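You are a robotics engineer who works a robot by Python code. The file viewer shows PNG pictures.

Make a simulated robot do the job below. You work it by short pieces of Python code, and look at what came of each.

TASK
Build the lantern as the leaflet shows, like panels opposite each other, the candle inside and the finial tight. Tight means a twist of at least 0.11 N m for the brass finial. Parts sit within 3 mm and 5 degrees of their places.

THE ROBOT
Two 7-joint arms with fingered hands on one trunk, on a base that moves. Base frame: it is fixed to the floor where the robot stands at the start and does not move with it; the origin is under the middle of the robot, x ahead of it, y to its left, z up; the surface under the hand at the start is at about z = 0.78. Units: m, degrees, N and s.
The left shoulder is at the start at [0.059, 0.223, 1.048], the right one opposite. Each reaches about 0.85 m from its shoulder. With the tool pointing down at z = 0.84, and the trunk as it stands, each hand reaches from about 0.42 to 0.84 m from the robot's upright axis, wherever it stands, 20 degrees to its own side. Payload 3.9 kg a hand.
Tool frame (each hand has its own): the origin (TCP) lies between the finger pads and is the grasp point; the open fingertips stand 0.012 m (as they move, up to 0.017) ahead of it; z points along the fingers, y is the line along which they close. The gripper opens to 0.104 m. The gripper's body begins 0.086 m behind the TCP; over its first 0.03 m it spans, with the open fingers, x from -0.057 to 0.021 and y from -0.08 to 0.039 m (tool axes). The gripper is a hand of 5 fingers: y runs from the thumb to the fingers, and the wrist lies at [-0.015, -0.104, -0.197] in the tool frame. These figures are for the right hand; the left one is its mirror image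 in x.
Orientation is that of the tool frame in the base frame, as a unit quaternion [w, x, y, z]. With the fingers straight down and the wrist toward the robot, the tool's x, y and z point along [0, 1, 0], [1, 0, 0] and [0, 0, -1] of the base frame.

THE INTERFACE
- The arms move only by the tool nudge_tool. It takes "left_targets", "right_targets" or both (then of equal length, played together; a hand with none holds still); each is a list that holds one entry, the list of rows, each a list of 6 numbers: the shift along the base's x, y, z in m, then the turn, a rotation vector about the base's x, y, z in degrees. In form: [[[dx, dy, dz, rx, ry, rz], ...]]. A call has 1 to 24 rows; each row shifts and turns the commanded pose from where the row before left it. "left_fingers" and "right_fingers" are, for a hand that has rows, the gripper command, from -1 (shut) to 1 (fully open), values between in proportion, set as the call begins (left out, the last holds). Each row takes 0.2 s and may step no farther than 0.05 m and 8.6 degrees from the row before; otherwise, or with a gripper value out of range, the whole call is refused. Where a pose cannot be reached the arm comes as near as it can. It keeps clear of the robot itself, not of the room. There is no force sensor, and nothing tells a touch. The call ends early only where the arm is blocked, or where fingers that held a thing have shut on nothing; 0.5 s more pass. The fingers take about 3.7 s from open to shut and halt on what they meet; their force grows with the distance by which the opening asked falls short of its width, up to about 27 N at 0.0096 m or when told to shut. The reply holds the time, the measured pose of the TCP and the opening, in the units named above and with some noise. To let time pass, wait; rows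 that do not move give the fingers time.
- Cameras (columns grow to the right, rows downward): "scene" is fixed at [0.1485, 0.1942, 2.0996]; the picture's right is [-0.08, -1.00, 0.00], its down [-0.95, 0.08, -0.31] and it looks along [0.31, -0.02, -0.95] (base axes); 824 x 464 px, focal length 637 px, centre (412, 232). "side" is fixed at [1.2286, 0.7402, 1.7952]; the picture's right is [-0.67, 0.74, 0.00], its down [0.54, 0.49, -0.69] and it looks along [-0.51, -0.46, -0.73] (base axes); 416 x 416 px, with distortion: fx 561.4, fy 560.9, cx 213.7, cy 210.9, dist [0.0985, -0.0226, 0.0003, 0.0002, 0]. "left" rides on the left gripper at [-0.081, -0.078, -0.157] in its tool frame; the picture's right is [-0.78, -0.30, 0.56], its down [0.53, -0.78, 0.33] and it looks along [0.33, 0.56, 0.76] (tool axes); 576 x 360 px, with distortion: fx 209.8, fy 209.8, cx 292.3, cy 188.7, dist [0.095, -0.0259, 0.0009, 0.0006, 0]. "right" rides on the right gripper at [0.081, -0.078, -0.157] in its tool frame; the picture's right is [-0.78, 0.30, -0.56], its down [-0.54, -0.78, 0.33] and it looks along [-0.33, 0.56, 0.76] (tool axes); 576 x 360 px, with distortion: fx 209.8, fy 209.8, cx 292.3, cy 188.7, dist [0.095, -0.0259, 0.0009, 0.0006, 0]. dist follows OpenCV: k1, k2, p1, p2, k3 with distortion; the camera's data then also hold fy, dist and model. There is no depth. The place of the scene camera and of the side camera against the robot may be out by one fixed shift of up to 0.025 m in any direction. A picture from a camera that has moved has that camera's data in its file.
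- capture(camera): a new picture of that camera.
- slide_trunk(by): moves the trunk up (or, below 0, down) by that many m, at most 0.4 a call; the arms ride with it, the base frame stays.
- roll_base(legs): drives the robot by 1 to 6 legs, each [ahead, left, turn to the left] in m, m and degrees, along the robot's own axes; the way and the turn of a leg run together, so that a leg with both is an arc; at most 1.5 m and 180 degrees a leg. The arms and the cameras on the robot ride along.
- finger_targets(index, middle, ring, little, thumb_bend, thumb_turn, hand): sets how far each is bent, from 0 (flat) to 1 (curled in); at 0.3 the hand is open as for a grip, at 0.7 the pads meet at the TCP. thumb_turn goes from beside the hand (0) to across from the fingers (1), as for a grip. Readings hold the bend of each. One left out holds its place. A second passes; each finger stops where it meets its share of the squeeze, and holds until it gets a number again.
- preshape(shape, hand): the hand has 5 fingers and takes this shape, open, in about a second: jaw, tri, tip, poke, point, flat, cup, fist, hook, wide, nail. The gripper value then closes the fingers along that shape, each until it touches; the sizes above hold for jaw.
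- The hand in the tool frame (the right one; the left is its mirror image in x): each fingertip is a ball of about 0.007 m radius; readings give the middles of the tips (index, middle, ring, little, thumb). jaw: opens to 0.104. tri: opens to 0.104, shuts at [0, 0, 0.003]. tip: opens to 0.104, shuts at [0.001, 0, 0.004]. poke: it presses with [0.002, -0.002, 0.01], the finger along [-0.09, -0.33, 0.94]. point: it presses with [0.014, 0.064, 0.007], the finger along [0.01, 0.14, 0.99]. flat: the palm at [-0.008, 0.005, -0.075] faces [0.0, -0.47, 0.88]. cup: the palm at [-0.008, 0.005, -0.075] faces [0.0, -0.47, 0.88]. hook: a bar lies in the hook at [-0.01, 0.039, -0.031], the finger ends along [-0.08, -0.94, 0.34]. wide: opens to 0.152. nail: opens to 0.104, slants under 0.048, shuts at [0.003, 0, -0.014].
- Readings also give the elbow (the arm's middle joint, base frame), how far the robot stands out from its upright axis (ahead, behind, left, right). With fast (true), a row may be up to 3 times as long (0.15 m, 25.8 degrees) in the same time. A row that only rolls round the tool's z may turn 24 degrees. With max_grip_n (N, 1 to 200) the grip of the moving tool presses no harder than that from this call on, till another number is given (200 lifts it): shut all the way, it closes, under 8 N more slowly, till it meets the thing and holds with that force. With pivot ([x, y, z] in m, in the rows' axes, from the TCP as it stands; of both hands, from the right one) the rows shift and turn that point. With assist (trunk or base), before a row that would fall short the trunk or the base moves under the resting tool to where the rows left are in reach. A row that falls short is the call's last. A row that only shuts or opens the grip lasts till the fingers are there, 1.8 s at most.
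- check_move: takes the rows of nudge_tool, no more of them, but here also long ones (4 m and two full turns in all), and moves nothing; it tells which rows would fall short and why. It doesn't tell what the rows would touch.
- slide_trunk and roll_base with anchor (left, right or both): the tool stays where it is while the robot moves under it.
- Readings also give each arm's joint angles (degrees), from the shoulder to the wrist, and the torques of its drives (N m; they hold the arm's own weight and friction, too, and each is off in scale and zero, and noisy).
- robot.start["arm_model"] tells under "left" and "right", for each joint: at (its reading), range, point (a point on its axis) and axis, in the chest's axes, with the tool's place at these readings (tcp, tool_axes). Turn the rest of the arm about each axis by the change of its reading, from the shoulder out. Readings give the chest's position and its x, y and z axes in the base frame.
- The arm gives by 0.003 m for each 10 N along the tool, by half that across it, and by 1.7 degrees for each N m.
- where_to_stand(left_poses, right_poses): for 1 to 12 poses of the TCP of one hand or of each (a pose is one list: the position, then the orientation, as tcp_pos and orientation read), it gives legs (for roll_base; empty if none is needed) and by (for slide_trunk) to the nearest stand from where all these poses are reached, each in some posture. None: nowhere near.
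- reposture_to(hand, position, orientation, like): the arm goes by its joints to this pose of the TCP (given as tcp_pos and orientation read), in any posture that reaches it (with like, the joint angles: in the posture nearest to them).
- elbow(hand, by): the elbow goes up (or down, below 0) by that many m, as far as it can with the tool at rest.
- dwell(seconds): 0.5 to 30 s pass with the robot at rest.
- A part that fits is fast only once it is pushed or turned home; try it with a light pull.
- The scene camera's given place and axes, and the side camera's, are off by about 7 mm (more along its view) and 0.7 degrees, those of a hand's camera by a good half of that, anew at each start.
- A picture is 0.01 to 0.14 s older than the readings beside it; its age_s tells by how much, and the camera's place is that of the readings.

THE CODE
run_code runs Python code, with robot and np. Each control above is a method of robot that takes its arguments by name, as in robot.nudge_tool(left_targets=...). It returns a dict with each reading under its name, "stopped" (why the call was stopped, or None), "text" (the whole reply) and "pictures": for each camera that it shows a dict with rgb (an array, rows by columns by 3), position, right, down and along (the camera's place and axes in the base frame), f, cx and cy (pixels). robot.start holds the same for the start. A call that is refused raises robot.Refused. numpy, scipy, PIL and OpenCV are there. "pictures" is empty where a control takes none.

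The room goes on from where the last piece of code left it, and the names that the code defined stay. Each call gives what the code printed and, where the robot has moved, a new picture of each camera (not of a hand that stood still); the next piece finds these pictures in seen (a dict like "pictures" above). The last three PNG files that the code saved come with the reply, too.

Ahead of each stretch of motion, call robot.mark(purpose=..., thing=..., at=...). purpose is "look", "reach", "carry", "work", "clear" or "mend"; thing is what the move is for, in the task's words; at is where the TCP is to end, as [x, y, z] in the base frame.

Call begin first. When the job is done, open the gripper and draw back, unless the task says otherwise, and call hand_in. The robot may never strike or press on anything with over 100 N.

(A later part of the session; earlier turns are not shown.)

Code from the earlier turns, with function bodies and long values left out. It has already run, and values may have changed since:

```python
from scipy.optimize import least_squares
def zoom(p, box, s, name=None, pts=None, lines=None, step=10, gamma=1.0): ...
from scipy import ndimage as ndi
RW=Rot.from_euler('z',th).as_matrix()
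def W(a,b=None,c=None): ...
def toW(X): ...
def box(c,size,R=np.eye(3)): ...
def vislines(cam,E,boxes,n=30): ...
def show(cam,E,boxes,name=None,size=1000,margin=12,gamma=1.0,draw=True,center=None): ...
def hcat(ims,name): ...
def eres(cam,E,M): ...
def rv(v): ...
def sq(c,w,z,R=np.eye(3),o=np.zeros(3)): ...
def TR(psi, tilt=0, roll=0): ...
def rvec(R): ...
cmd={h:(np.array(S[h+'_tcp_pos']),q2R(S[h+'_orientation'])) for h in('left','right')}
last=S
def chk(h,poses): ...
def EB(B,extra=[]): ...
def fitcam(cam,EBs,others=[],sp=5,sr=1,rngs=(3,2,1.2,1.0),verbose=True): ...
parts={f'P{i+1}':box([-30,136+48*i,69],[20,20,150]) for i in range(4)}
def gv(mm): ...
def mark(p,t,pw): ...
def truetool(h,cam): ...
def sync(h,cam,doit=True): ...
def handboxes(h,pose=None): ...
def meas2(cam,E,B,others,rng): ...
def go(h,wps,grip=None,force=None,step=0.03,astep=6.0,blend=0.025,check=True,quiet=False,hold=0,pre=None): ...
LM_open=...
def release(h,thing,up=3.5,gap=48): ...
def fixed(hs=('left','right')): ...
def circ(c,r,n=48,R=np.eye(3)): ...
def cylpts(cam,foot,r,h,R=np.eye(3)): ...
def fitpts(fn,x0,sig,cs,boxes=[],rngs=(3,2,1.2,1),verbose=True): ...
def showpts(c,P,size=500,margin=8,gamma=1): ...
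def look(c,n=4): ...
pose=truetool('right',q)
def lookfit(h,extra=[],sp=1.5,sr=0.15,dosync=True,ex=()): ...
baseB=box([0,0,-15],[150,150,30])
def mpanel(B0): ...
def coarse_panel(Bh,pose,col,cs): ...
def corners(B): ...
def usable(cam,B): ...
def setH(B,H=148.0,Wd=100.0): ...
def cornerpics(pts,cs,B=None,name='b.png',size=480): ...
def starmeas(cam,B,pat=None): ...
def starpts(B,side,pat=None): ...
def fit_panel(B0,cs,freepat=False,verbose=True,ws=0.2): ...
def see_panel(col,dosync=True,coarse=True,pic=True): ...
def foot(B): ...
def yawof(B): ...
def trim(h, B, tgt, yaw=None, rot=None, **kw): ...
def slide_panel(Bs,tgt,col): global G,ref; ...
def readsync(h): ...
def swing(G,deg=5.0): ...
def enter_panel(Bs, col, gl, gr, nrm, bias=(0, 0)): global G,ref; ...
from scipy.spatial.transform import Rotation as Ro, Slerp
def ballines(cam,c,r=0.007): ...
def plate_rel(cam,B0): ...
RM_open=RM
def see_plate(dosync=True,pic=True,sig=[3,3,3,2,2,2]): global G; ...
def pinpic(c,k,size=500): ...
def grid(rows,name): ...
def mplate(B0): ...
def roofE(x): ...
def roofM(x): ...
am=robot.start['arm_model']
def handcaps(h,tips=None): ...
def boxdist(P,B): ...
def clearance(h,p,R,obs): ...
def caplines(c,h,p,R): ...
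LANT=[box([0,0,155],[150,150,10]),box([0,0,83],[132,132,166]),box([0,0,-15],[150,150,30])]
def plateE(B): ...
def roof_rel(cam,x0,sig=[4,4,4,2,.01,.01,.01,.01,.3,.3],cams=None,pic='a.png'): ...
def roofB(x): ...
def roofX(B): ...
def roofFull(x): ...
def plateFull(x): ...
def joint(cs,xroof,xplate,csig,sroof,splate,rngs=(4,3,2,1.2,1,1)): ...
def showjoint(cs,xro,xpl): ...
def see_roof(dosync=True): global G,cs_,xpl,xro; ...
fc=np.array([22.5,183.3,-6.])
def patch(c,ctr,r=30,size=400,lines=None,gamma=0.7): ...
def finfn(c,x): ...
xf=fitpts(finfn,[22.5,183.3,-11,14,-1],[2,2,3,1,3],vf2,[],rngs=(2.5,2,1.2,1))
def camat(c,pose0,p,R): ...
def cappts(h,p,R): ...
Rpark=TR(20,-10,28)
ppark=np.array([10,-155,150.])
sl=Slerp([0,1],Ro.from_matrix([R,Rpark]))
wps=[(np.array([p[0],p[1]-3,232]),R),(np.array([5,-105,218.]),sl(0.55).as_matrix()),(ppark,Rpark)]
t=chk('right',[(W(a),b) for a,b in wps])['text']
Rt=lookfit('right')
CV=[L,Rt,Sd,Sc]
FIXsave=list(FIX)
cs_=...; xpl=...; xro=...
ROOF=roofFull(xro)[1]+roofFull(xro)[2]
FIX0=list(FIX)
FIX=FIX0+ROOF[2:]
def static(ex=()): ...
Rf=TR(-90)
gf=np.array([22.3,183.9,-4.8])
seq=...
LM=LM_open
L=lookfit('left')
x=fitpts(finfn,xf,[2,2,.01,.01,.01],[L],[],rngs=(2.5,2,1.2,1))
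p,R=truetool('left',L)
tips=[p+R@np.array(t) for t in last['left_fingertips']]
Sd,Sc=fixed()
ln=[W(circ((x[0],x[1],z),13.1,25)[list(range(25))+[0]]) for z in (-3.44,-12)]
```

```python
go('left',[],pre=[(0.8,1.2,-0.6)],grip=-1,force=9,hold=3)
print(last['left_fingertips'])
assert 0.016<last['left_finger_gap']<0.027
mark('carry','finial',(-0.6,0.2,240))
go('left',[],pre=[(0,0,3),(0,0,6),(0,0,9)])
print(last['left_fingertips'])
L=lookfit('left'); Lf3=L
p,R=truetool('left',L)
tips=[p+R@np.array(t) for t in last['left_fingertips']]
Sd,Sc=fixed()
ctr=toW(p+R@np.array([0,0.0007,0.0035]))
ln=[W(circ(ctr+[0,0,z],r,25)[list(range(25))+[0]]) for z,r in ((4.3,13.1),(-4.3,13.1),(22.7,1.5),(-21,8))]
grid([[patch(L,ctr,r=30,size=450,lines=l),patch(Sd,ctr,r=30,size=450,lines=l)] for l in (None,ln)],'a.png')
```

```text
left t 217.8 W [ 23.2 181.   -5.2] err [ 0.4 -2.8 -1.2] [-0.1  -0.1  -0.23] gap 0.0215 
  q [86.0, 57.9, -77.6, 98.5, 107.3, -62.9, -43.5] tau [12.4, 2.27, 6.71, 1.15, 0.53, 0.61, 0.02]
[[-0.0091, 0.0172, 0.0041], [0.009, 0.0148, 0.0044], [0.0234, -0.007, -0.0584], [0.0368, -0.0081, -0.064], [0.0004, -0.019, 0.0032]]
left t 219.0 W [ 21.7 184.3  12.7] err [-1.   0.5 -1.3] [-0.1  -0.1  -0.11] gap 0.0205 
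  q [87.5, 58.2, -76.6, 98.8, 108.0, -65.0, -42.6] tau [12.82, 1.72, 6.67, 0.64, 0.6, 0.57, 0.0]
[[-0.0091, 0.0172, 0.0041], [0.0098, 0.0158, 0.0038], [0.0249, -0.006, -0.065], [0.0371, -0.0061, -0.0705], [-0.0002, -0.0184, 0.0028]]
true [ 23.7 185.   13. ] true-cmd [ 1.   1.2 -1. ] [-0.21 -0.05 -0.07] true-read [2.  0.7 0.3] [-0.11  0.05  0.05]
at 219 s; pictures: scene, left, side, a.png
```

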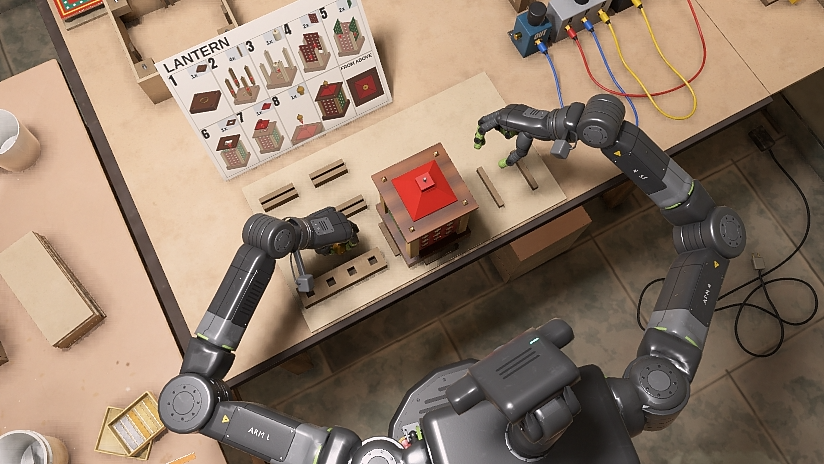

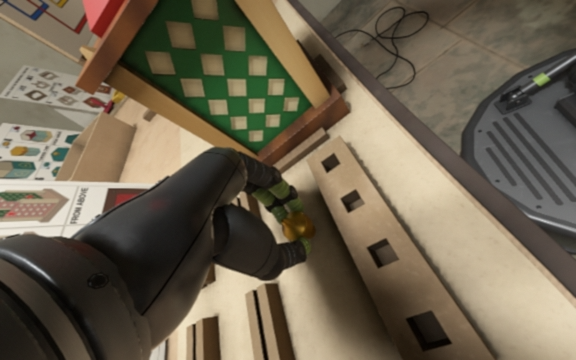

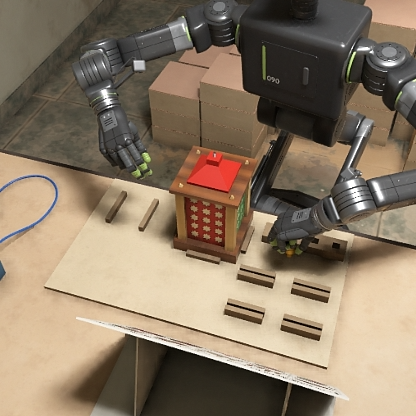

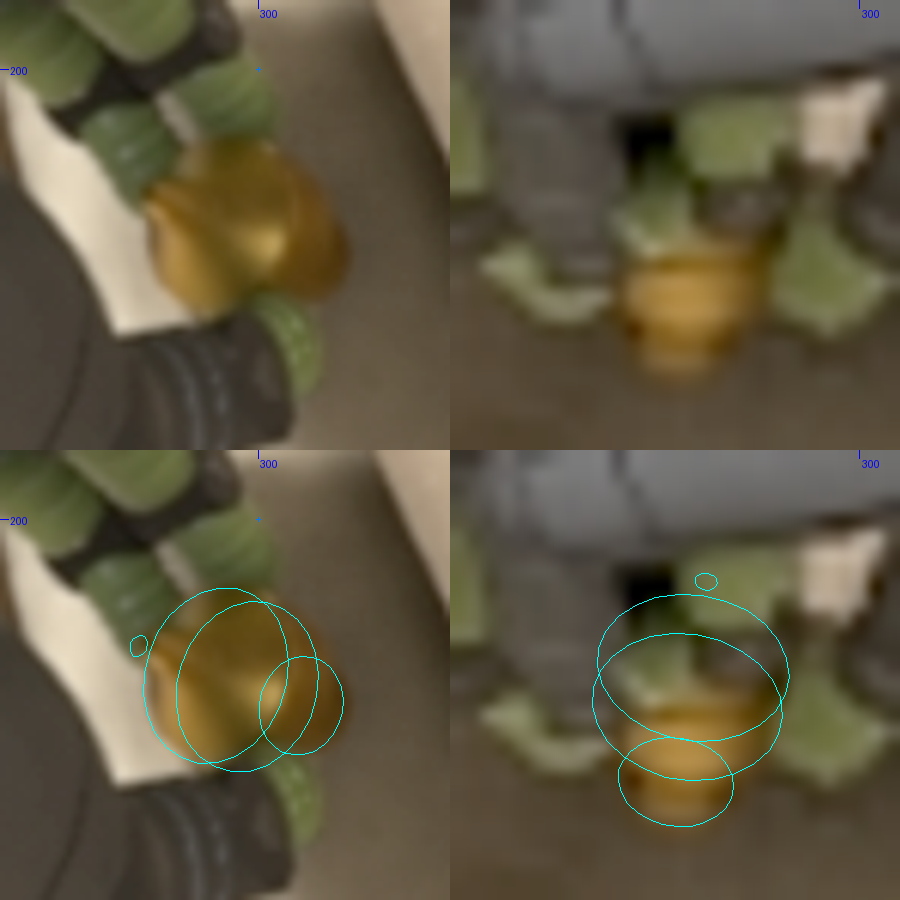

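```python
stud=roofFull(xro)[1][0]; stud=stud[0]+stud[2][:,2]*stud[1][2]; print(stud)
cT=np.array([0,0.7,3.5])   # band centre in the tool frame
def fin_pose(ctr,psi,Q=np.eye(3)):
    R=RW.T@TR(psi)@Q; return np.array(ctr,float)-R@cT,RW@R
wps=[(np.array([23,180,150.]),TR(-45)),(np.array([14,115,262.]),TR(5)),(np.array([1,12,270.]),TR(50)),fin_pose([stud[0],stud[1],251],55)]
pv=(toW(cmd['left'][0]),cmd['left'][1]); RP=cappts('right',toW(cmd['right'][0]),cmd['right'][1])
for w in wps:
    s2=Slerp([0,1],Ro.from_matrix([pv[1],w[1]])); o=[]
    for t in np.linspace(0,1,5):
        pp_,RR=pv[0]*(1-t)+w[0]*t,s2(t).as_matrix(); P=cappts('left',pp_,RR)
        o.append((float(clearance('left',pp_,RR,LANT+ROOF)[0]),round(float((np.linalg.norm(P[:,None,:3]-RP[None,:,:3],axis=2)-P[:,None,3]-RP[None,:,3]).min())),round(float(min(boxdist(pp_-[0,0,20],B) for B in LANT+ROOF)))))
    print(o); pv=w
go('left',wps,step=0.028,astep=8,blend=0.025)
LMfin=None
print(last['left_fingertips'])
Rt=lookfit('right',sr=0.1); L=lookfit('left',[box(toW(cmd['left'][0])-[0,0,4],[32,32,46])],sr=0.1); Sd,Sc=fixed(); CV=[L,Rt,Sd,Sc]
p,R=truetool('left',L); ctr=toW(p+R@cT/1000); print(ctr)
cl=list(range(25))+[0]
ln=[W(circ(ctr+[0,0,z],r,25)[cl]) for z,r in ((4.3,13.1),(-4.3,13.1),(22.7,1.5),(-21,8))]+[W(circ(stud+[0,0,z],2.5,25)[cl]) for z in (0,9.5)]
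grid([[patch(c,ctr-[0,0,10],r=36,size=480,lines=l) for c in CV[:3]] for l in (None,ln)],'a.png')
```

```text
[ -0.5676   0.2029 210.0453]
[(65.9, 282, 110), (63.3, 269, 112), (61.4, 261, 117), (54.1, 259, 115), (59.7, 262, 107)]
[(59.7, 262, 107), (63.9, 256, 89), (63.6, 240, 77), (75.1, 211, 78), (92.8, 190, 90)]
[(92.8, 190, 90), (77.2, 161, 81), (57.5, 139, 62), (46.6, 128, 45), (47.2, 123, 40)]
[(47.2, 123, 40), (43.3, 117, 36), (39.5, 111, 32), (35.6, 106, 28), (31.8, 100, 24)]
left t 223.9 W [ -0.8  -3.7 255.3] err [ 0.2 -3.4  0.8] [ 0.33  0.34 -0.13] gap 0.0207 
  q [139.4, -1.5, -106.0, 67.4, 102.6, -115.2, 123.9] tau [13.82, 3.65, 3.52, -3.94, -0.59, -0.3, -0.02]
[[-0.0091, 0.0172, 0.0041], [0.0098, 0.0158, 0.0038], [0.0248, -0.0039, -0.0647], [0.0367, -0.0052, -0.0702], [-0.0002, -0.0184, 0.0028]]
true [  11.8 -157.3  150. ] true-cmd [-0.3 -1.4  0.1] [0.13 0.35 0.06] true-read [ 1.9  0.6 -1.1] [ 0.04 -0.12  0.17]
true [  0.2  -4.6 255.8] true-cmd [ 1.1 -4.2  1.3] [ 0.8   0.11 -0.16] true-read [ 0.9 -0.9  0.5] [ 0.47 -0.23 -0.03]
[  0.5473  -3.9967 252.2634]
at 224 s; pictures: scene, left, side, a.png
```

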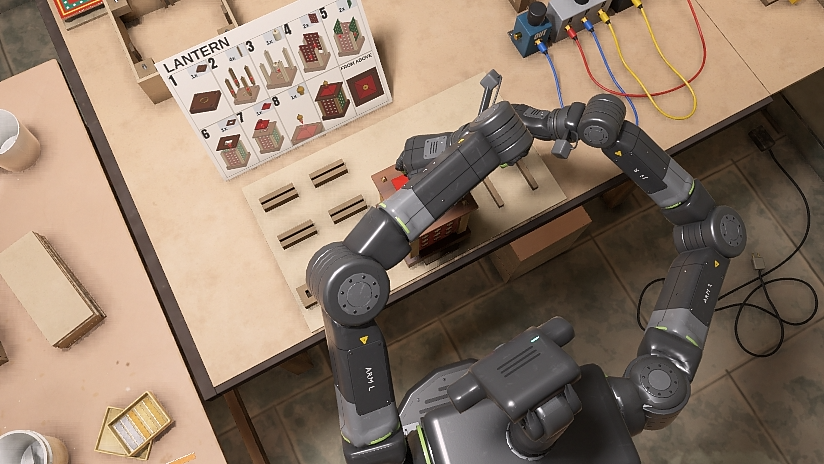

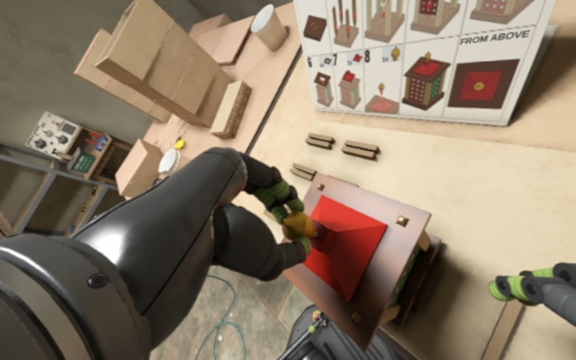

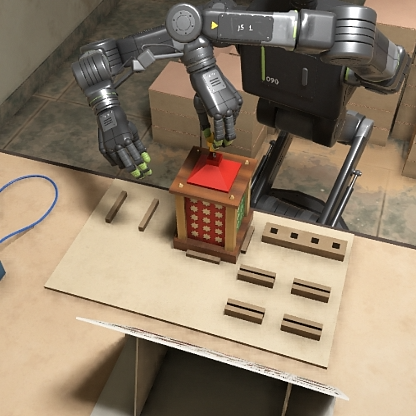

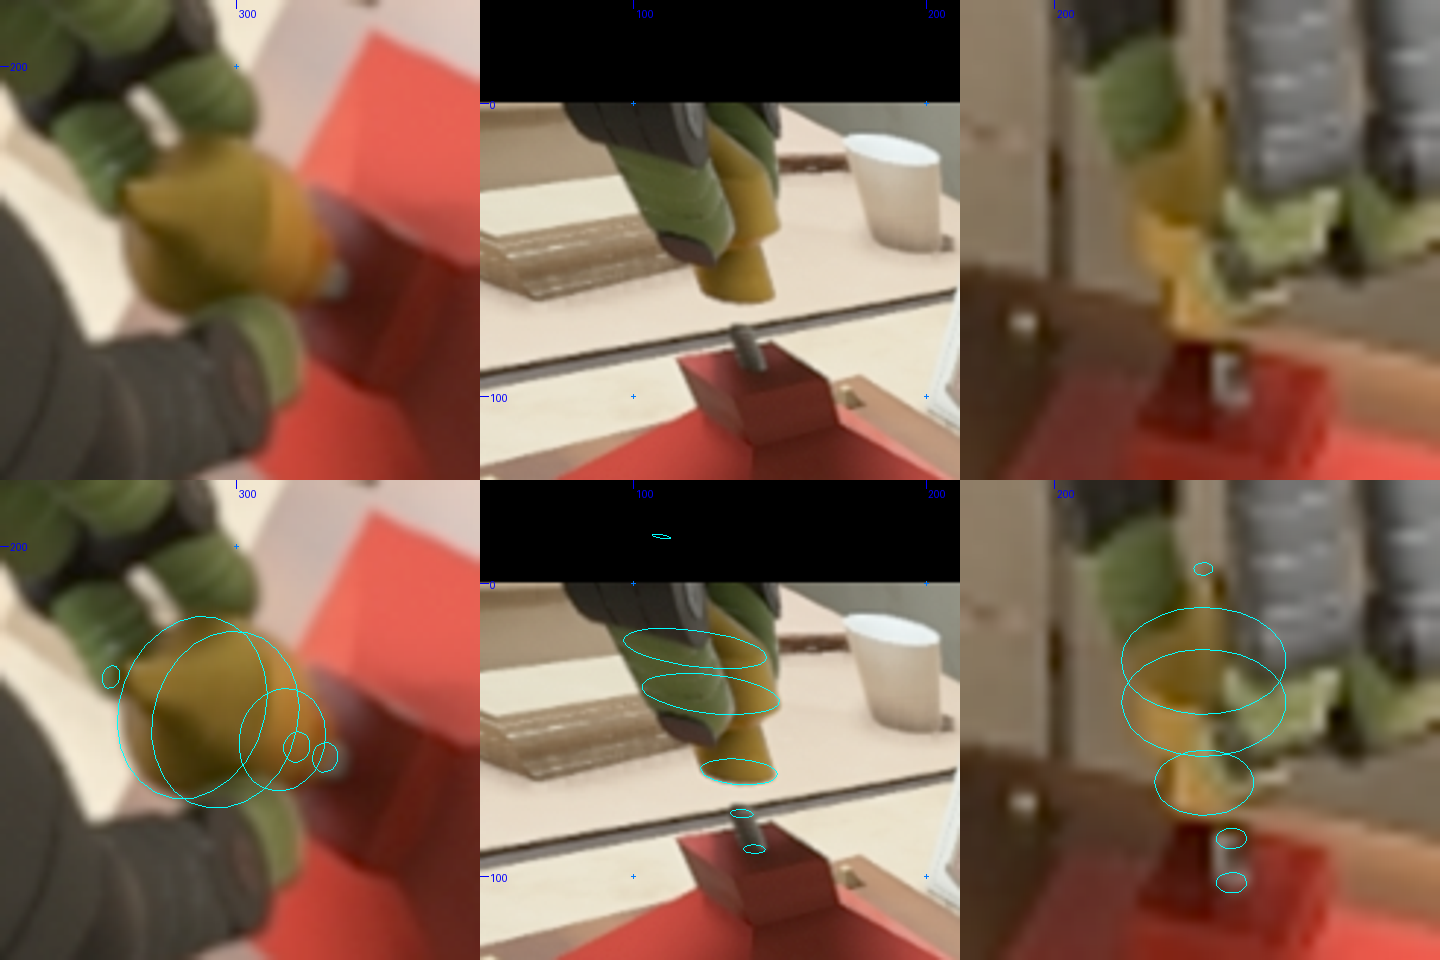

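```python
print(last['text'])
A=am['left']; print(A['range'])
def fkL(qd,r=None):
    r=r or last
    Rc=np.array(r['chest axes']).T; pc=np.array(r['chest position']); Rm=np.eye(3); t=np.zeros(3); pts=[]
    for i in range(7):
        ax=np.array(A['axis'][i]); ax=ax/np.linalg.norm(ax); pt=np.array(A['point'][i]); pts.append(pc+Rc@(Rm@pt+t))
        Q=Ro.from_rotvec(ax*np.radians(qd[i]-A['at'][i])).as_matrix(); t=t+Rm@(pt-Q@pt); Rm=Rm@Q
    return pc+Rc@(Rm@np.array(A['tcp'])+t),Rc@Rm@np.array(A['tool_axes']).T,pts
q0=np.array(last['left_joint angles']); print(toW(fkL(q0)[0]))
qq=q0.copy()
for ps in range(55,-166,-15):
    pt,Rt_=W(np.array([0,0,242.])),TR(ps)
    def f(q):
        p,R,_=fkL(q); return np.concatenate([(p-pt)*1000,rvec(R@Rt_.T)*3,(q-qq)*0.01])
    qq=least_squares(f,qq).x; print(ps,qq.round(0),toW(fkL(qq)[2][3]).round(0))
```

```text
time_s: 223.9
left_tcp_pos: [0.583, 0.1338, 1.0742]
left_orientation: [-0.004, 0.094, 0.996, 0.001]
left_finger_gap: 0.0207
left_shape: tri
left_bend: [0.62, 0.64, 1.0, 1.0, 0.62, 1.0]
left_fingertips: [[-0.0091, 0.0172, 0.0041], [0.0098, 0.0158, 0.0038], [0.0248, -0.0039, -0.0647], [0.0367, -0.0052, -0.0702], [-0.0002, -0.0184, 0.0028]]
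left_joint angles: [139.4, -1.5, -106.0, 67.4, 102.6, -115.2, 123.9]
left_joint torques: [13.82, 3.65, 3.52, -3.94, -0.59, -0.3, -0.02]
left_elbow: [0.3497, 0.2636, 1.2515]
right_tcp_pos: [0.6563, -0.0023, 0.97]
right_orientation: [-0.19, 0.36, 0.898, 0.169]
right_finger_gap: 0.0417
right_shape: tri
right_bend: [0.54, 0.54, 0.95, 0.96, 0.54, 1.0]
right_fingertips: [[0.0084, 0.0279, 0.0047], [-0.0081, 0.0282, 0.0045], [-0.025, -0.007, -0.055], [-0.037, -0.008, -0.0614], [-0.0004, -0.0294, 0.003]]
right_joint angles: [82.2, 46.8, -50.7, 95.3, -84.9, 65.4, -162.8]
right_joint torques: [15.44, 1.53, 5.78, 0.19, 0.36, -0.94, -0.06]
right_elbow: [0.4531, -0.3754, 0.9879]
left joints allow a turn about the tool's z of: [210.0, -20.0]
trunk travel left (down, up): [-0.172, 0.22]
robot x, y, heading: [0.0812, 0.0132, 11.7]
stands out: [0.627, 0.425, 0.279, 0.533]
chest position: [0.1022, 0.0108, 1.0519]
chest axes: [[0.9636, 0.2018, -0.1754], [-0.2047, 0.9788, 0.0016], [0.172, 0.0344, 0.9845]]
[[-66.0, 170.0], [-23.0, 147.0], [-147.0, 147.0], [2.0, 144.0], [-164.0, 164.0], [-115.0, 115.0], [-172.0, 172.0]]
[ -4.2785  -4.725  256.238 ]
55 [ 138.   -0. -107.   70.  102. -114.  126.] [-155.  214.  426.]
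40 [ 139.    5. -105.   78.   98. -107.  116.] [-153.  241.  431.]
25 [ 139.    9. -102.   85.   94. -100.  106.] [-149.  269.  432.]
10 [ 139.   15. -100.   91.   91.  -93.   94.] [-144.  297.  427.]
-5 [137.  20. -98.  95.  89. -86.  82.] [-139.  324.  416.]
-20 [135.  24. -95.  97.  89. -80.  67.] [-133.  348.  402.]
-35 [131.  28. -92.  97.  91. -74.  51.] [-126.  366.  384.]
-50 [127.  30. -88.  95.  96. -71.  32.] [-119.  376.  364.]
-65 [123.  30. -84.  91. 103. -71.  13.] [-111.  377.  344.]
-80 [119.  29. -79.  85. 110. -74.  -6.] [-102.  369.  327.]
-95 [116.  26. -75.  78. 116. -80. -24.] [-95. 352. 315.]
-110 [114.  22. -72.  70. 121. -88. -41.] [-89. 328. 308.]
-125 [113.  17. -71.  61. 124. -98. -56.] [-87. 298. 306.]
-140 [ 113.   11.  -70.   50.  125. -108.  -71.] [-88. 264. 310.]
-155 [ 115.    4.  -70.   39.  125. -119.  -87.] [-96. 226. 317.]
at 224 s; pictures: none, as the robot has not moved
```

```python
pn,Rn=wps[-1]; cmd['left']=(W(pn),Rn)
go('left',[fin_pose([stud[0],stud[1],246.5],36)],astep=6)
def finfn2(c,x):
    # x: band centre a,b,z, tilt rx,ry, foot depth, foot radius
    R=rv([x[3],x[4],0]); o=np.array(x[:3])
    P1,T1=cylpts(c,o-R[:,2]*4.3,13.1,8.6,R); P2,T2=cylpts(c,o-R[:,2]*x[5],x[6],10,R)
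    return np.vstack([P1,P2[28:]]),np.vstack([T1,T2[28:]])
def finlines(o,R=np.eye(3),fd=21.5,fr=8): return [W(circ(o+R[:,2]*z,r,25,R)[cl]) for z,r in ((4.3,13.1),(-4.3,13.1),(22.7,1.5),(-fd,fr))]
def see_fin(r=34):
    global L,Rt,Sd,Sc,CV,ctr,pose
    fb=[box(toW(cmd['left'][0])-[0,0,4],[32,32,46])]
    Rt=lookfit('right',fb,sr=0.1,dosync=False); L=lookfit('left',fb,sr=0.1,dosync=False); Sd,Sc=fixed(); CV=[L,Rt,Sd,Sc]
    pose=truetool('left',L); ctr=toW(pose[0]+pose[1]@cT/1000); print('band centre by the hand',ctr.round(2))
    ln=finlines(ctr)+[W(circ(stud+[0,0,z],2.5,25)[cl]) for z in (0,10)]
    grid([[patch(c,ctr-[0,0,10],r=r,size=480,lines=l) for c in CV[:3]] for l in (None,ln)],'a.png')
see_fin()
```

```text
left t 225.4 W [ -2.8  -4.3 248.9] err [-1.7 -4.1 -1.1] [ 0.48  0.05 -0.15] gap 0.0207 
  q [144.1, 3.5, -109.2, 78.9, 102.2, -101.9, 111.8] tau [13.24, 3.82, 3.7, -4.73, -0.79, -0.2, -0.02]
true [  11.8 -157.3  149.9] true-cmd [ 0.  -0.  -0.1] [-0.    0.01 -0.04] true-read [ 1.7  0.6 -1. ] [ 0.04 -0.11  0.12]
true [ -1.   -4.6 249.8] true-cmd [ 0.1 -4.4 -0.2] [ 0.91 -0.06 -0.18] true-read [ 1.8 -0.2  0.9] [ 0.43 -0.11 -0.04]
band centre by the hand [ -0.42  -4.1  246.33]
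at 225 s; pictures: scene, left, side, a.png
```

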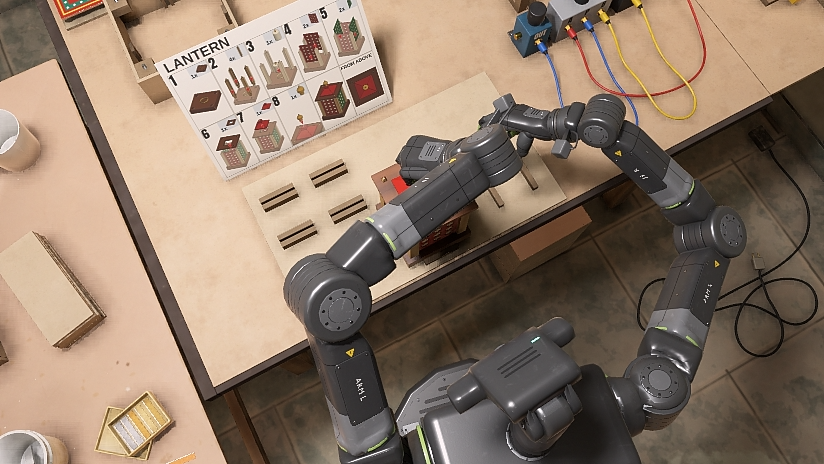

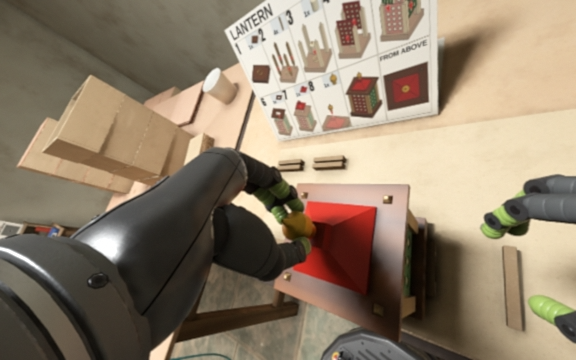

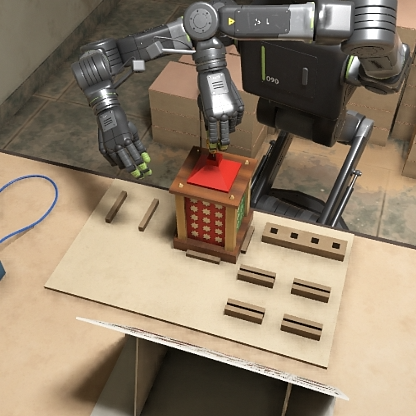

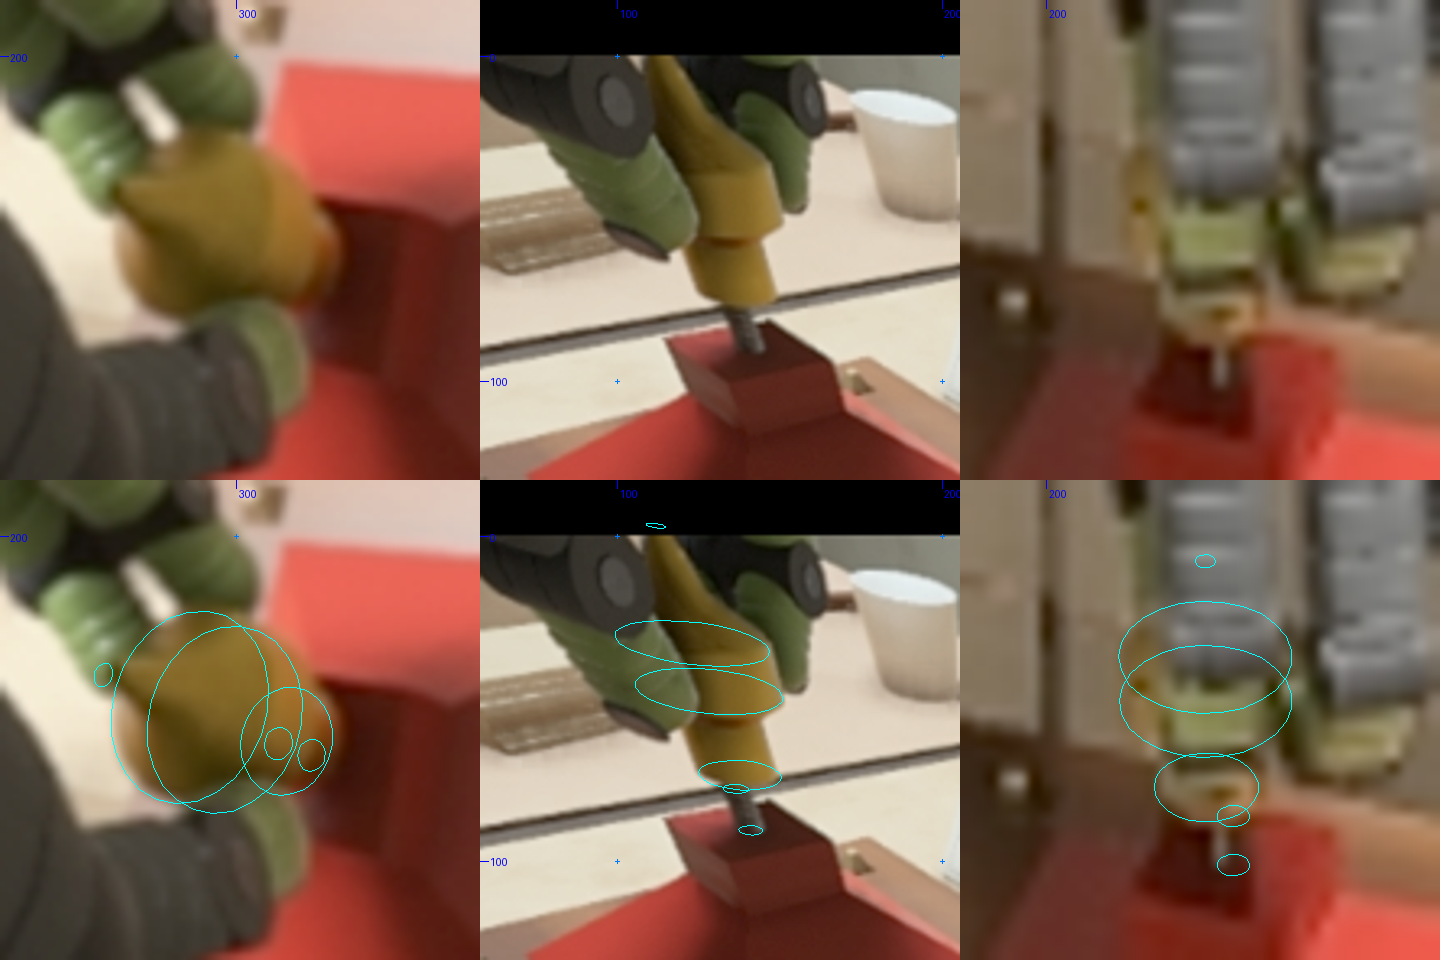

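```python
hcat([zoom(L,(272,200,328,252),14,gamma=0.65),zoom(Rt,(100,0,166,98),8,gamma=0.65)],'a.png')
```

```text
at 225 s; pictures: a.png
```

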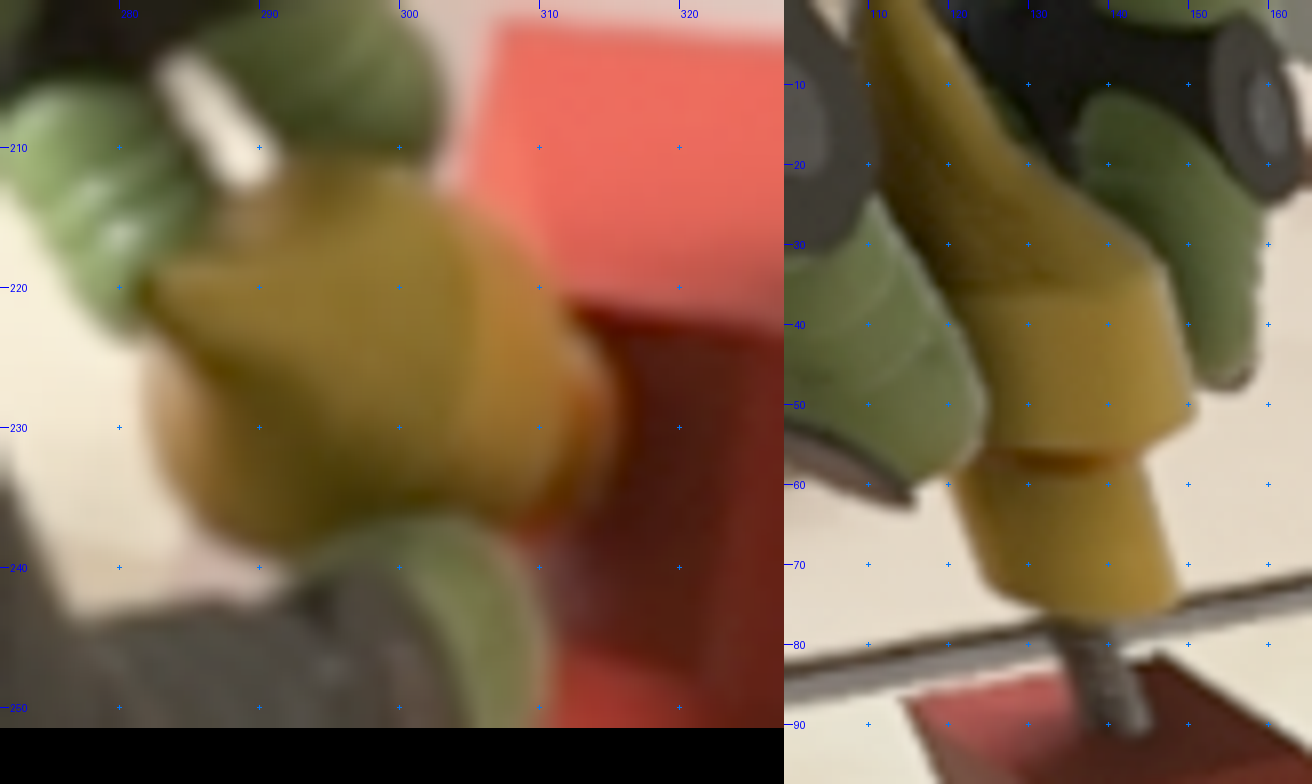

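```python
def arc(cam,o,R,r,frac=0.9,n=12,full=False):
    v=(toW(cam['position'])-o)@R; a0=np.arctan2(v[1],v[0]); al=np.arccos(min(0.99,r/np.hypot(v[0],v[1])))
    t=np.linspace(0,2*np.pi,32,endpoint=False) if full else a0+np.linspace(-al,al,n)*frac
    return o+np.c_[r*np.cos(t),r*np.sin(t),0*t]@R.T,np.c_[-np.sin(t),np.cos(t),0*t]@R.T
def sides(cam,o,R,r,zs):
    v=(toW(cam['position'])-o)@R; a0=np.arctan2(v[1],v[0]); al=np.arccos(min(0.99,r/np.hypot(v[0],v[1])))
    P=np.array([[r*np.cos(t),r*np.sin(t),z] for t in(a0-al,a0+al) for z in zs]); return o+P@R.T,np.tile(R[:,2],(len(P),1))
def finfn3(c,x):
    o=np.array(x[:3]); R=rv([x[3],x[4],0]); fr,z0,z1,br=x[5:9]
    d=toW(c['position'])-o; low=d[2]/np.linalg.norm(d)<0.55
    if low: S=[arc(c,o,R,fr),sides(c,o,R,fr,np.linspace(1.5,8.5,6)),arc(c,o+R[:,2]*z0,R,br,n=16),sides(c,o,R,br,np.linspace(z0+1.5,z1-1.5,6)),arc(c,o+R[:,2]*z1,R,br)]
    else: S=[arc(c,o,R,fr,0.7),arc(c,o+R[:,2]*z0,R,br,n=16),arc(c,o+R[:,2]*z1,R,br,full=True)]
    return np.vstack([s[0] for s in S]),np.vstack([s[1] for s in S])
def studfn(c,x):
    o=np.array(x[:3]); S=[arc(c,o,np.eye(3),x[3],0.7,5),sides(c,o,np.eye(3),x[3],np.linspace(1,6.5,6))]
    return np.vstack([s[0] for s in S]),np.vstack([s[1] for s in S])
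def fingerocc(pose):
    p,R=toW(pose[0]),RW.T@pose[1]; T=np.array(last['left_fingertips'])*1000
    return [box(p+R@(T[i]+[0,0,-10]),[13,13,34],R) for i in (0,1,4)]
def with_occ(c,occ): d=dict(c); d['occ']=occ; d['mask']=None; return d
occ=fingerocc(pose); V=[with_occ(c,occ) for c in (L,Rt)]
xg=fitpts(finfn3,[ctr[0],ctr[1],ctr[2]-21,0,0,8,15.5,26,13.1],[2,2,2,3,3,.5,1.5,1.5,.2],V,rngs=(2.5,2,1.2,1))
xs=fitpts(studfn,[*stud,2.5],[.5,.5,.3,.3],[with_occ(Rt,[])],rngs=(1.5,1))
Rg=rv([xg[3],xg[4],0])
hcat([showpts(c,np.vstack([finfn3(c,xg)[0],[xg[:3]+Rg[:,2]*z for z in (38,41,44)],studfn(c,xs)[0]]),size=700,margin=5,gamma=0.7) for c in V],'a.png')
```

```text
fit [ -2.19  -6.92 226.71  -0.59   2.86   7.64  15.39  26.57  13.02] sd [0.15 0.29 0.16 1.07 0.54 0.07 0.28 0.33 0.15] [28, 38]
fit [ -0.3    0.43 210.48   2.86] sd [0.24 0.52 0.33 0.07] [15]
at 225 s; pictures: a.png
```

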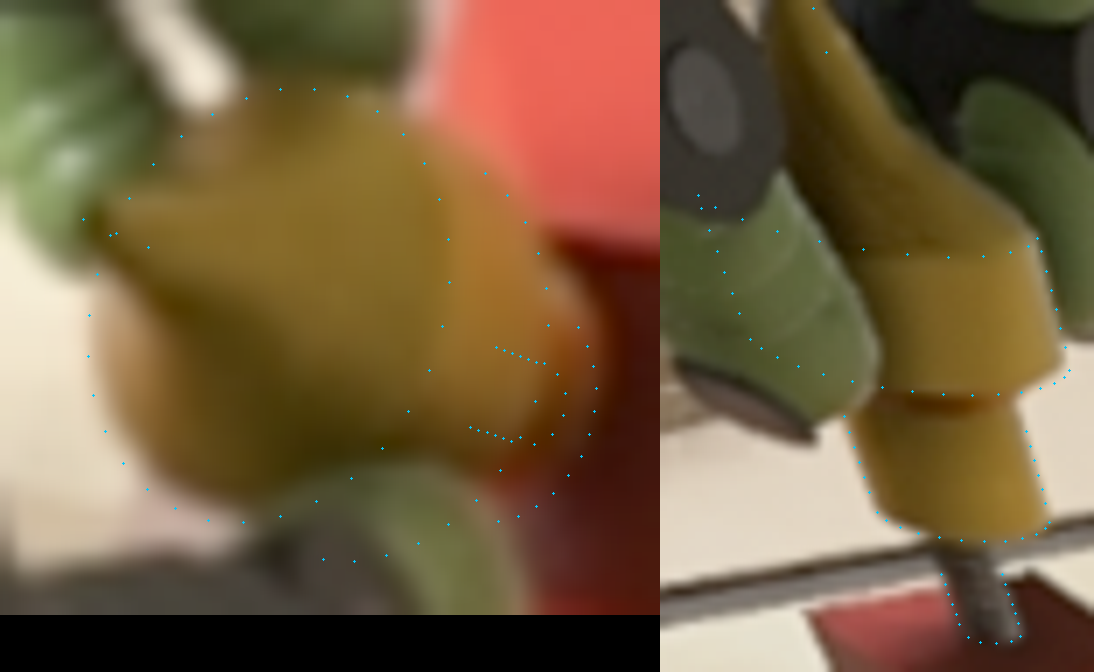

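```python
FIX=FIX0
fb=[box(ctr,[30,30,48])]
cs2=[dict(c,occ=c['occ']+fb+(handboxes('left') if c is L else [])[3:]) for c in CV]
xro2,xpl2,cs_=joint(cs2,xro,xpl,[(3,.4),(1.5,.15),(.5,.02),(.5,.02)],[.3,.3,.01,.3,.01,.01,.01,.01,.01,.01,.01],[.3,.3,.01,.3,.01,.01,.01,.01],rngs=(3,2,1.2,1,1))
FIX=FIX0+ROOF[2:]
E,Bx=static()
cen_=np.array(sq((0,0),150,160)+sq((0,0),30,260)).reshape(-1,3)
hcat([show(c,E,Bx+FIX,size=800,margin=8,gamma=0.6,center=cen_) for c in (L,cs_[0])],'a.png')
sync('left',cs_[0],False); sync('right',cs_[1],False)
print(LM)
```

```text
roof [ -0.21   0.42 166.14  -0.85  92.    25.9   30.3   43.9    0.15  -0.27   5.53]
plate [ -0.39   0.24 159.95  -0.33 149.88   9.21  -0.06  -0.23]
cams [[0.66, 0.8, 0.23, -0.12, 0.12, -0.03], [-0.06, 0.31, 0.02, -0.01, 0.03, -0.07], [0.51, 0.3, -0.27, 0.01, 0.0, -0.0], [-0.01, -0.02, 0.18, 0.0, 0.0, -0.0]]
[(48, 0.37), (69, 0.2), (32, 0.21), (95, 0.15), (120, 0.16), (92, 0.24), (36, 0.22), (47, 0.17), (64, 0.2), (6, 0.33), (22, 0.27), (36, 0.1)]
true [ -0.4  -4.3 249.9] true-cmd [ 0.7 -4.1 -0.1] [ 0.85  0.1  -0.21] true-read [2.4 0.1 1. ] [ 0.37  0.05 -0.07]
true [  11.8 -157.1  149.9] true-cmd [ 0.   0.2 -0.1] [-0.    0.03 -0.11] true-read [ 1.8  0.8 -1. ] [ 0.04 -0.08  0.06]
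[[(0, 230), (100, 226), (160, 180), (212, 143), (245, 146), (275, 157), (302, 190), (302, 204), (282, 214), (262, 205), (285, 250), (315, 250), (321, 270), (300, 288), (262, 296), (215, 270), (180, 340), (150, 360), (0, 360)]]
at 225 s; pictures: a.png
```

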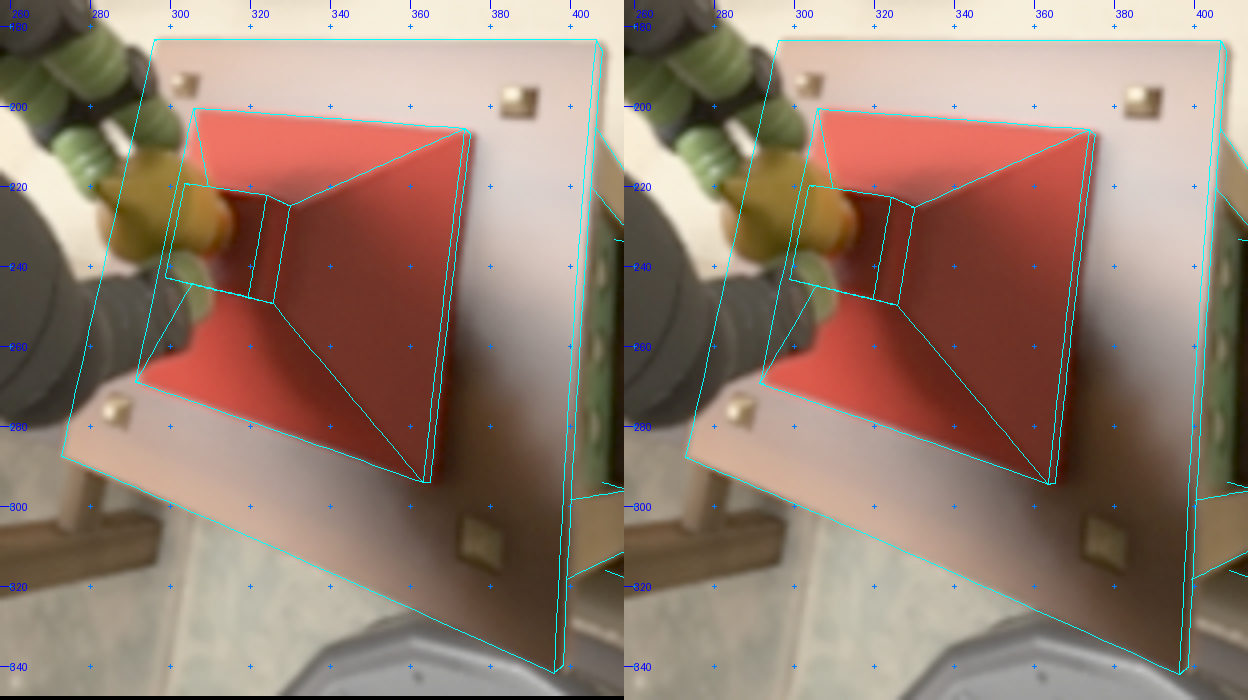

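```python
LM_fin=[[(0,230),(100,226),(160,180),(212,143),(245,146),(275,160),(306,200),(319,225),(313,255),(300,272),(262,286),(215,270),(180,340),(150,360),(0,360)]]
LM=LM_fin
def edge_score(cam,E,B):
    M=meas2(cam,E,B,FIX,1.0); r=eres(cam,np.array(E),M); return float(np.sum(np.exp(-0.5*(r/0.3)**2))),len(M)
def lookfit2(h,starts,q=None,verbose=True):
    o='left' if h=='right' else 'right'
    if q is None: q=look(h); q['occ']=handboxes(o)
    q['F']=[ndi.spline_filter(q['rgb'][...,k].astype(float),3) for k in range(3)]
    E,B=static(); best=None
    for d in starts:
        c=dict(q); c['position']=np.array(q['position'])+RW@np.array(d,float)/1000
        c=fitcam(c,(E,B),FIX,sp=2.5,sr=0.12,rngs=(1.5,1.2,1,1),verbose=False); s=edge_score(c,E,B)
        if verbose: print(d,np.round(s,1),end=' '); sync(h,c,False)
        if best is None or s[0]>best[0]: best=(s[0],c)
    return best[1]
q=look('left'); q['occ']=handboxes('right'); sync('left',q,False)
L=lookfit2('left',[(0,0,0),(0,1.5,0),(0,3,0),(0,2,1.5),(0,2,-1.5),(0,4.5,0),(0,-1.5,0)],q)
hcat([show(c,E,Bx+FIX,size=800,margin=8,gamma=0.6,center=cen_,draw=d) for c,d in ((L,True),(L,False))],'a.png')
```

```text
true [ -1.6  -3.3 248.5] true-cmd [-0.5 -3.1 -1.5] [ 0.48  0.05 -0.15] true-read [ 1.2  1.  -0.4] [ 0. -0. -0.]
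(0, 0, 0) [119.1 144. ] true [ -1.   -4.6 249.8] true-cmd [ 0.1 -4.4 -0.2] [ 0.92 -0.07 -0.18] true-read [ 1.8 -0.2  1. ] [ 0.44 -0.12 -0.04]
(0, 1.5, 0) [ 97.5 117. ] true [ -0.8  -2.  249.9] true-cmd [ 0.3 -1.8 -0.1] [ 0.35  0.02 -0.1 ] true-read [1.9 2.4 1. ] [-0.13 -0.03  0.04]
(0, 3, 0) [ 97.5 117. ] true [ -0.8  -2.  249.9] true-cmd [ 0.3 -1.7 -0.1] [ 0.35  0.02 -0.1 ] true-read [1.9 2.4 1. ] [-0.13 -0.03  0.04]
(0, 2, 1.5) [ 97.5 117. ] true [ -0.8  -2.  249.9] true-cmd [ 0.3 -1.8 -0.1] [ 0.35  0.02 -0.1 ] true-read [1.9 2.4 1. ] [-0.13 -0.03  0.04]
(0, 2, -1.5) [ 97.5 117. ] true [ -0.8  -2.  249.9] true-cmd [ 0.3 -1.8 -0.1] [ 0.35  0.02 -0.1 ] true-read [1.9 2.4 1. ] [-0.13 -0.03  0.04]
(0, 4.5, 0) [73.9 88. ] true [ -0.7   0.6 249.8] true-cmd [ 0.4  0.8 -0.2] [ 0.47  0.09 -0.09] true-read [2.1 4.9 0.9] [-0.01  0.04  0.06]
(0, -1.5, 0) [119.1 144. ] true [ -1.   -4.6 249.8] true-cmd [ 0.1 -4.4 -0.2] [ 0.92 -0.07 -0.18] true-read [ 1.8 -0.2  1. ] [ 0.44 -0.12 -0.04]
at 225 s; pictures: a.png
```

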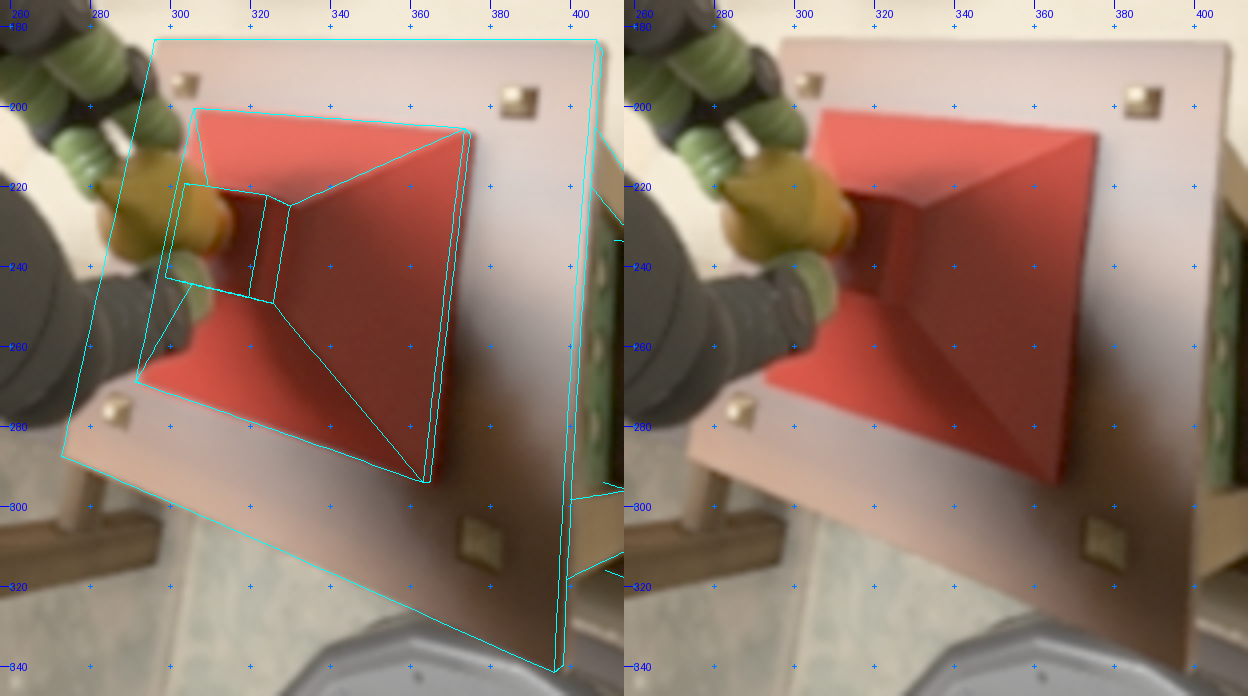

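```python
La=L; Lb2=lookfit2('left',[(0,2,1)],q)
pts=[np.array(roofFull(xro)[0][24+i][0]) for i in range(4)]+[stud+[13,-13,0],np.array([75,-75,160.])+[xpl[0],xpl[1],0]]
grid([[patch(c,p_,r=9,size=280,lines=vislines(c,E,Bx+FIX),gamma=0.55) for p_ in pts] for c in (La,Lb2)]+[[patch(La,p_,r=9,size=280,gamma=0.55) for p_ in pts]],'a.png')
for c in (La,Lb2):
    pose=truetool('left',c); occ=fingerocc(pose); V=[with_occ(c_,occ) for c_ in (c,Rt)]; ctr=toW(pose[0]+pose[1]@cT/1000); print(ctr)
    xg=fitpts(finfn3,[ctr[0],ctr[1],ctr[2]-21,0,0,7.7,15.4,26.5,13.1],[3,3,3,3,3,.5,1.5,1.5,.2],V,rngs=(2.5,2,1.2,1))
Rg=rv([xg[3],xg[4],0])
hcat([showpts(c,np.vstack([finfn3(c,xg)[0],[xg[:3]+Rg[:,2]*z for z in (38,41,44)],studfn(c,xs)[0]]),size=600,margin=5,gamma=0.7) for c in V+[Sd]],'b.png')
```

```text
(0, 2, 1) [ 97.5 117. ] true [ -0.8  -2.  249.9] true-cmd [ 0.3 -1.8 -0.1] [ 0.35  0.02 -0.1 ] true-read [1.9 2.4 1. ] [-0.13 -0.03  0.04]
[ -0.4465  -4.1236 246.3565]
fit [ -2.08  -6.76 226.79   0.66   1.75   7.66  15.87  26.71  13.07] sd [0.16 0.32 0.16 1.16 0.58 0.07 0.3  0.34 0.15] [26, 39]
[ -0.2776  -1.5297 246.3782]
fit [ -0.6   -3.5  225.27  -0.08   1.76   7.82  15.96  26.97  13.15] sd [0.14 0.25 0.16 1.07 0.49 0.07 0.28 0.36 0.13] [32, 40]
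at 225 s; pictures: a.png, b.png
```

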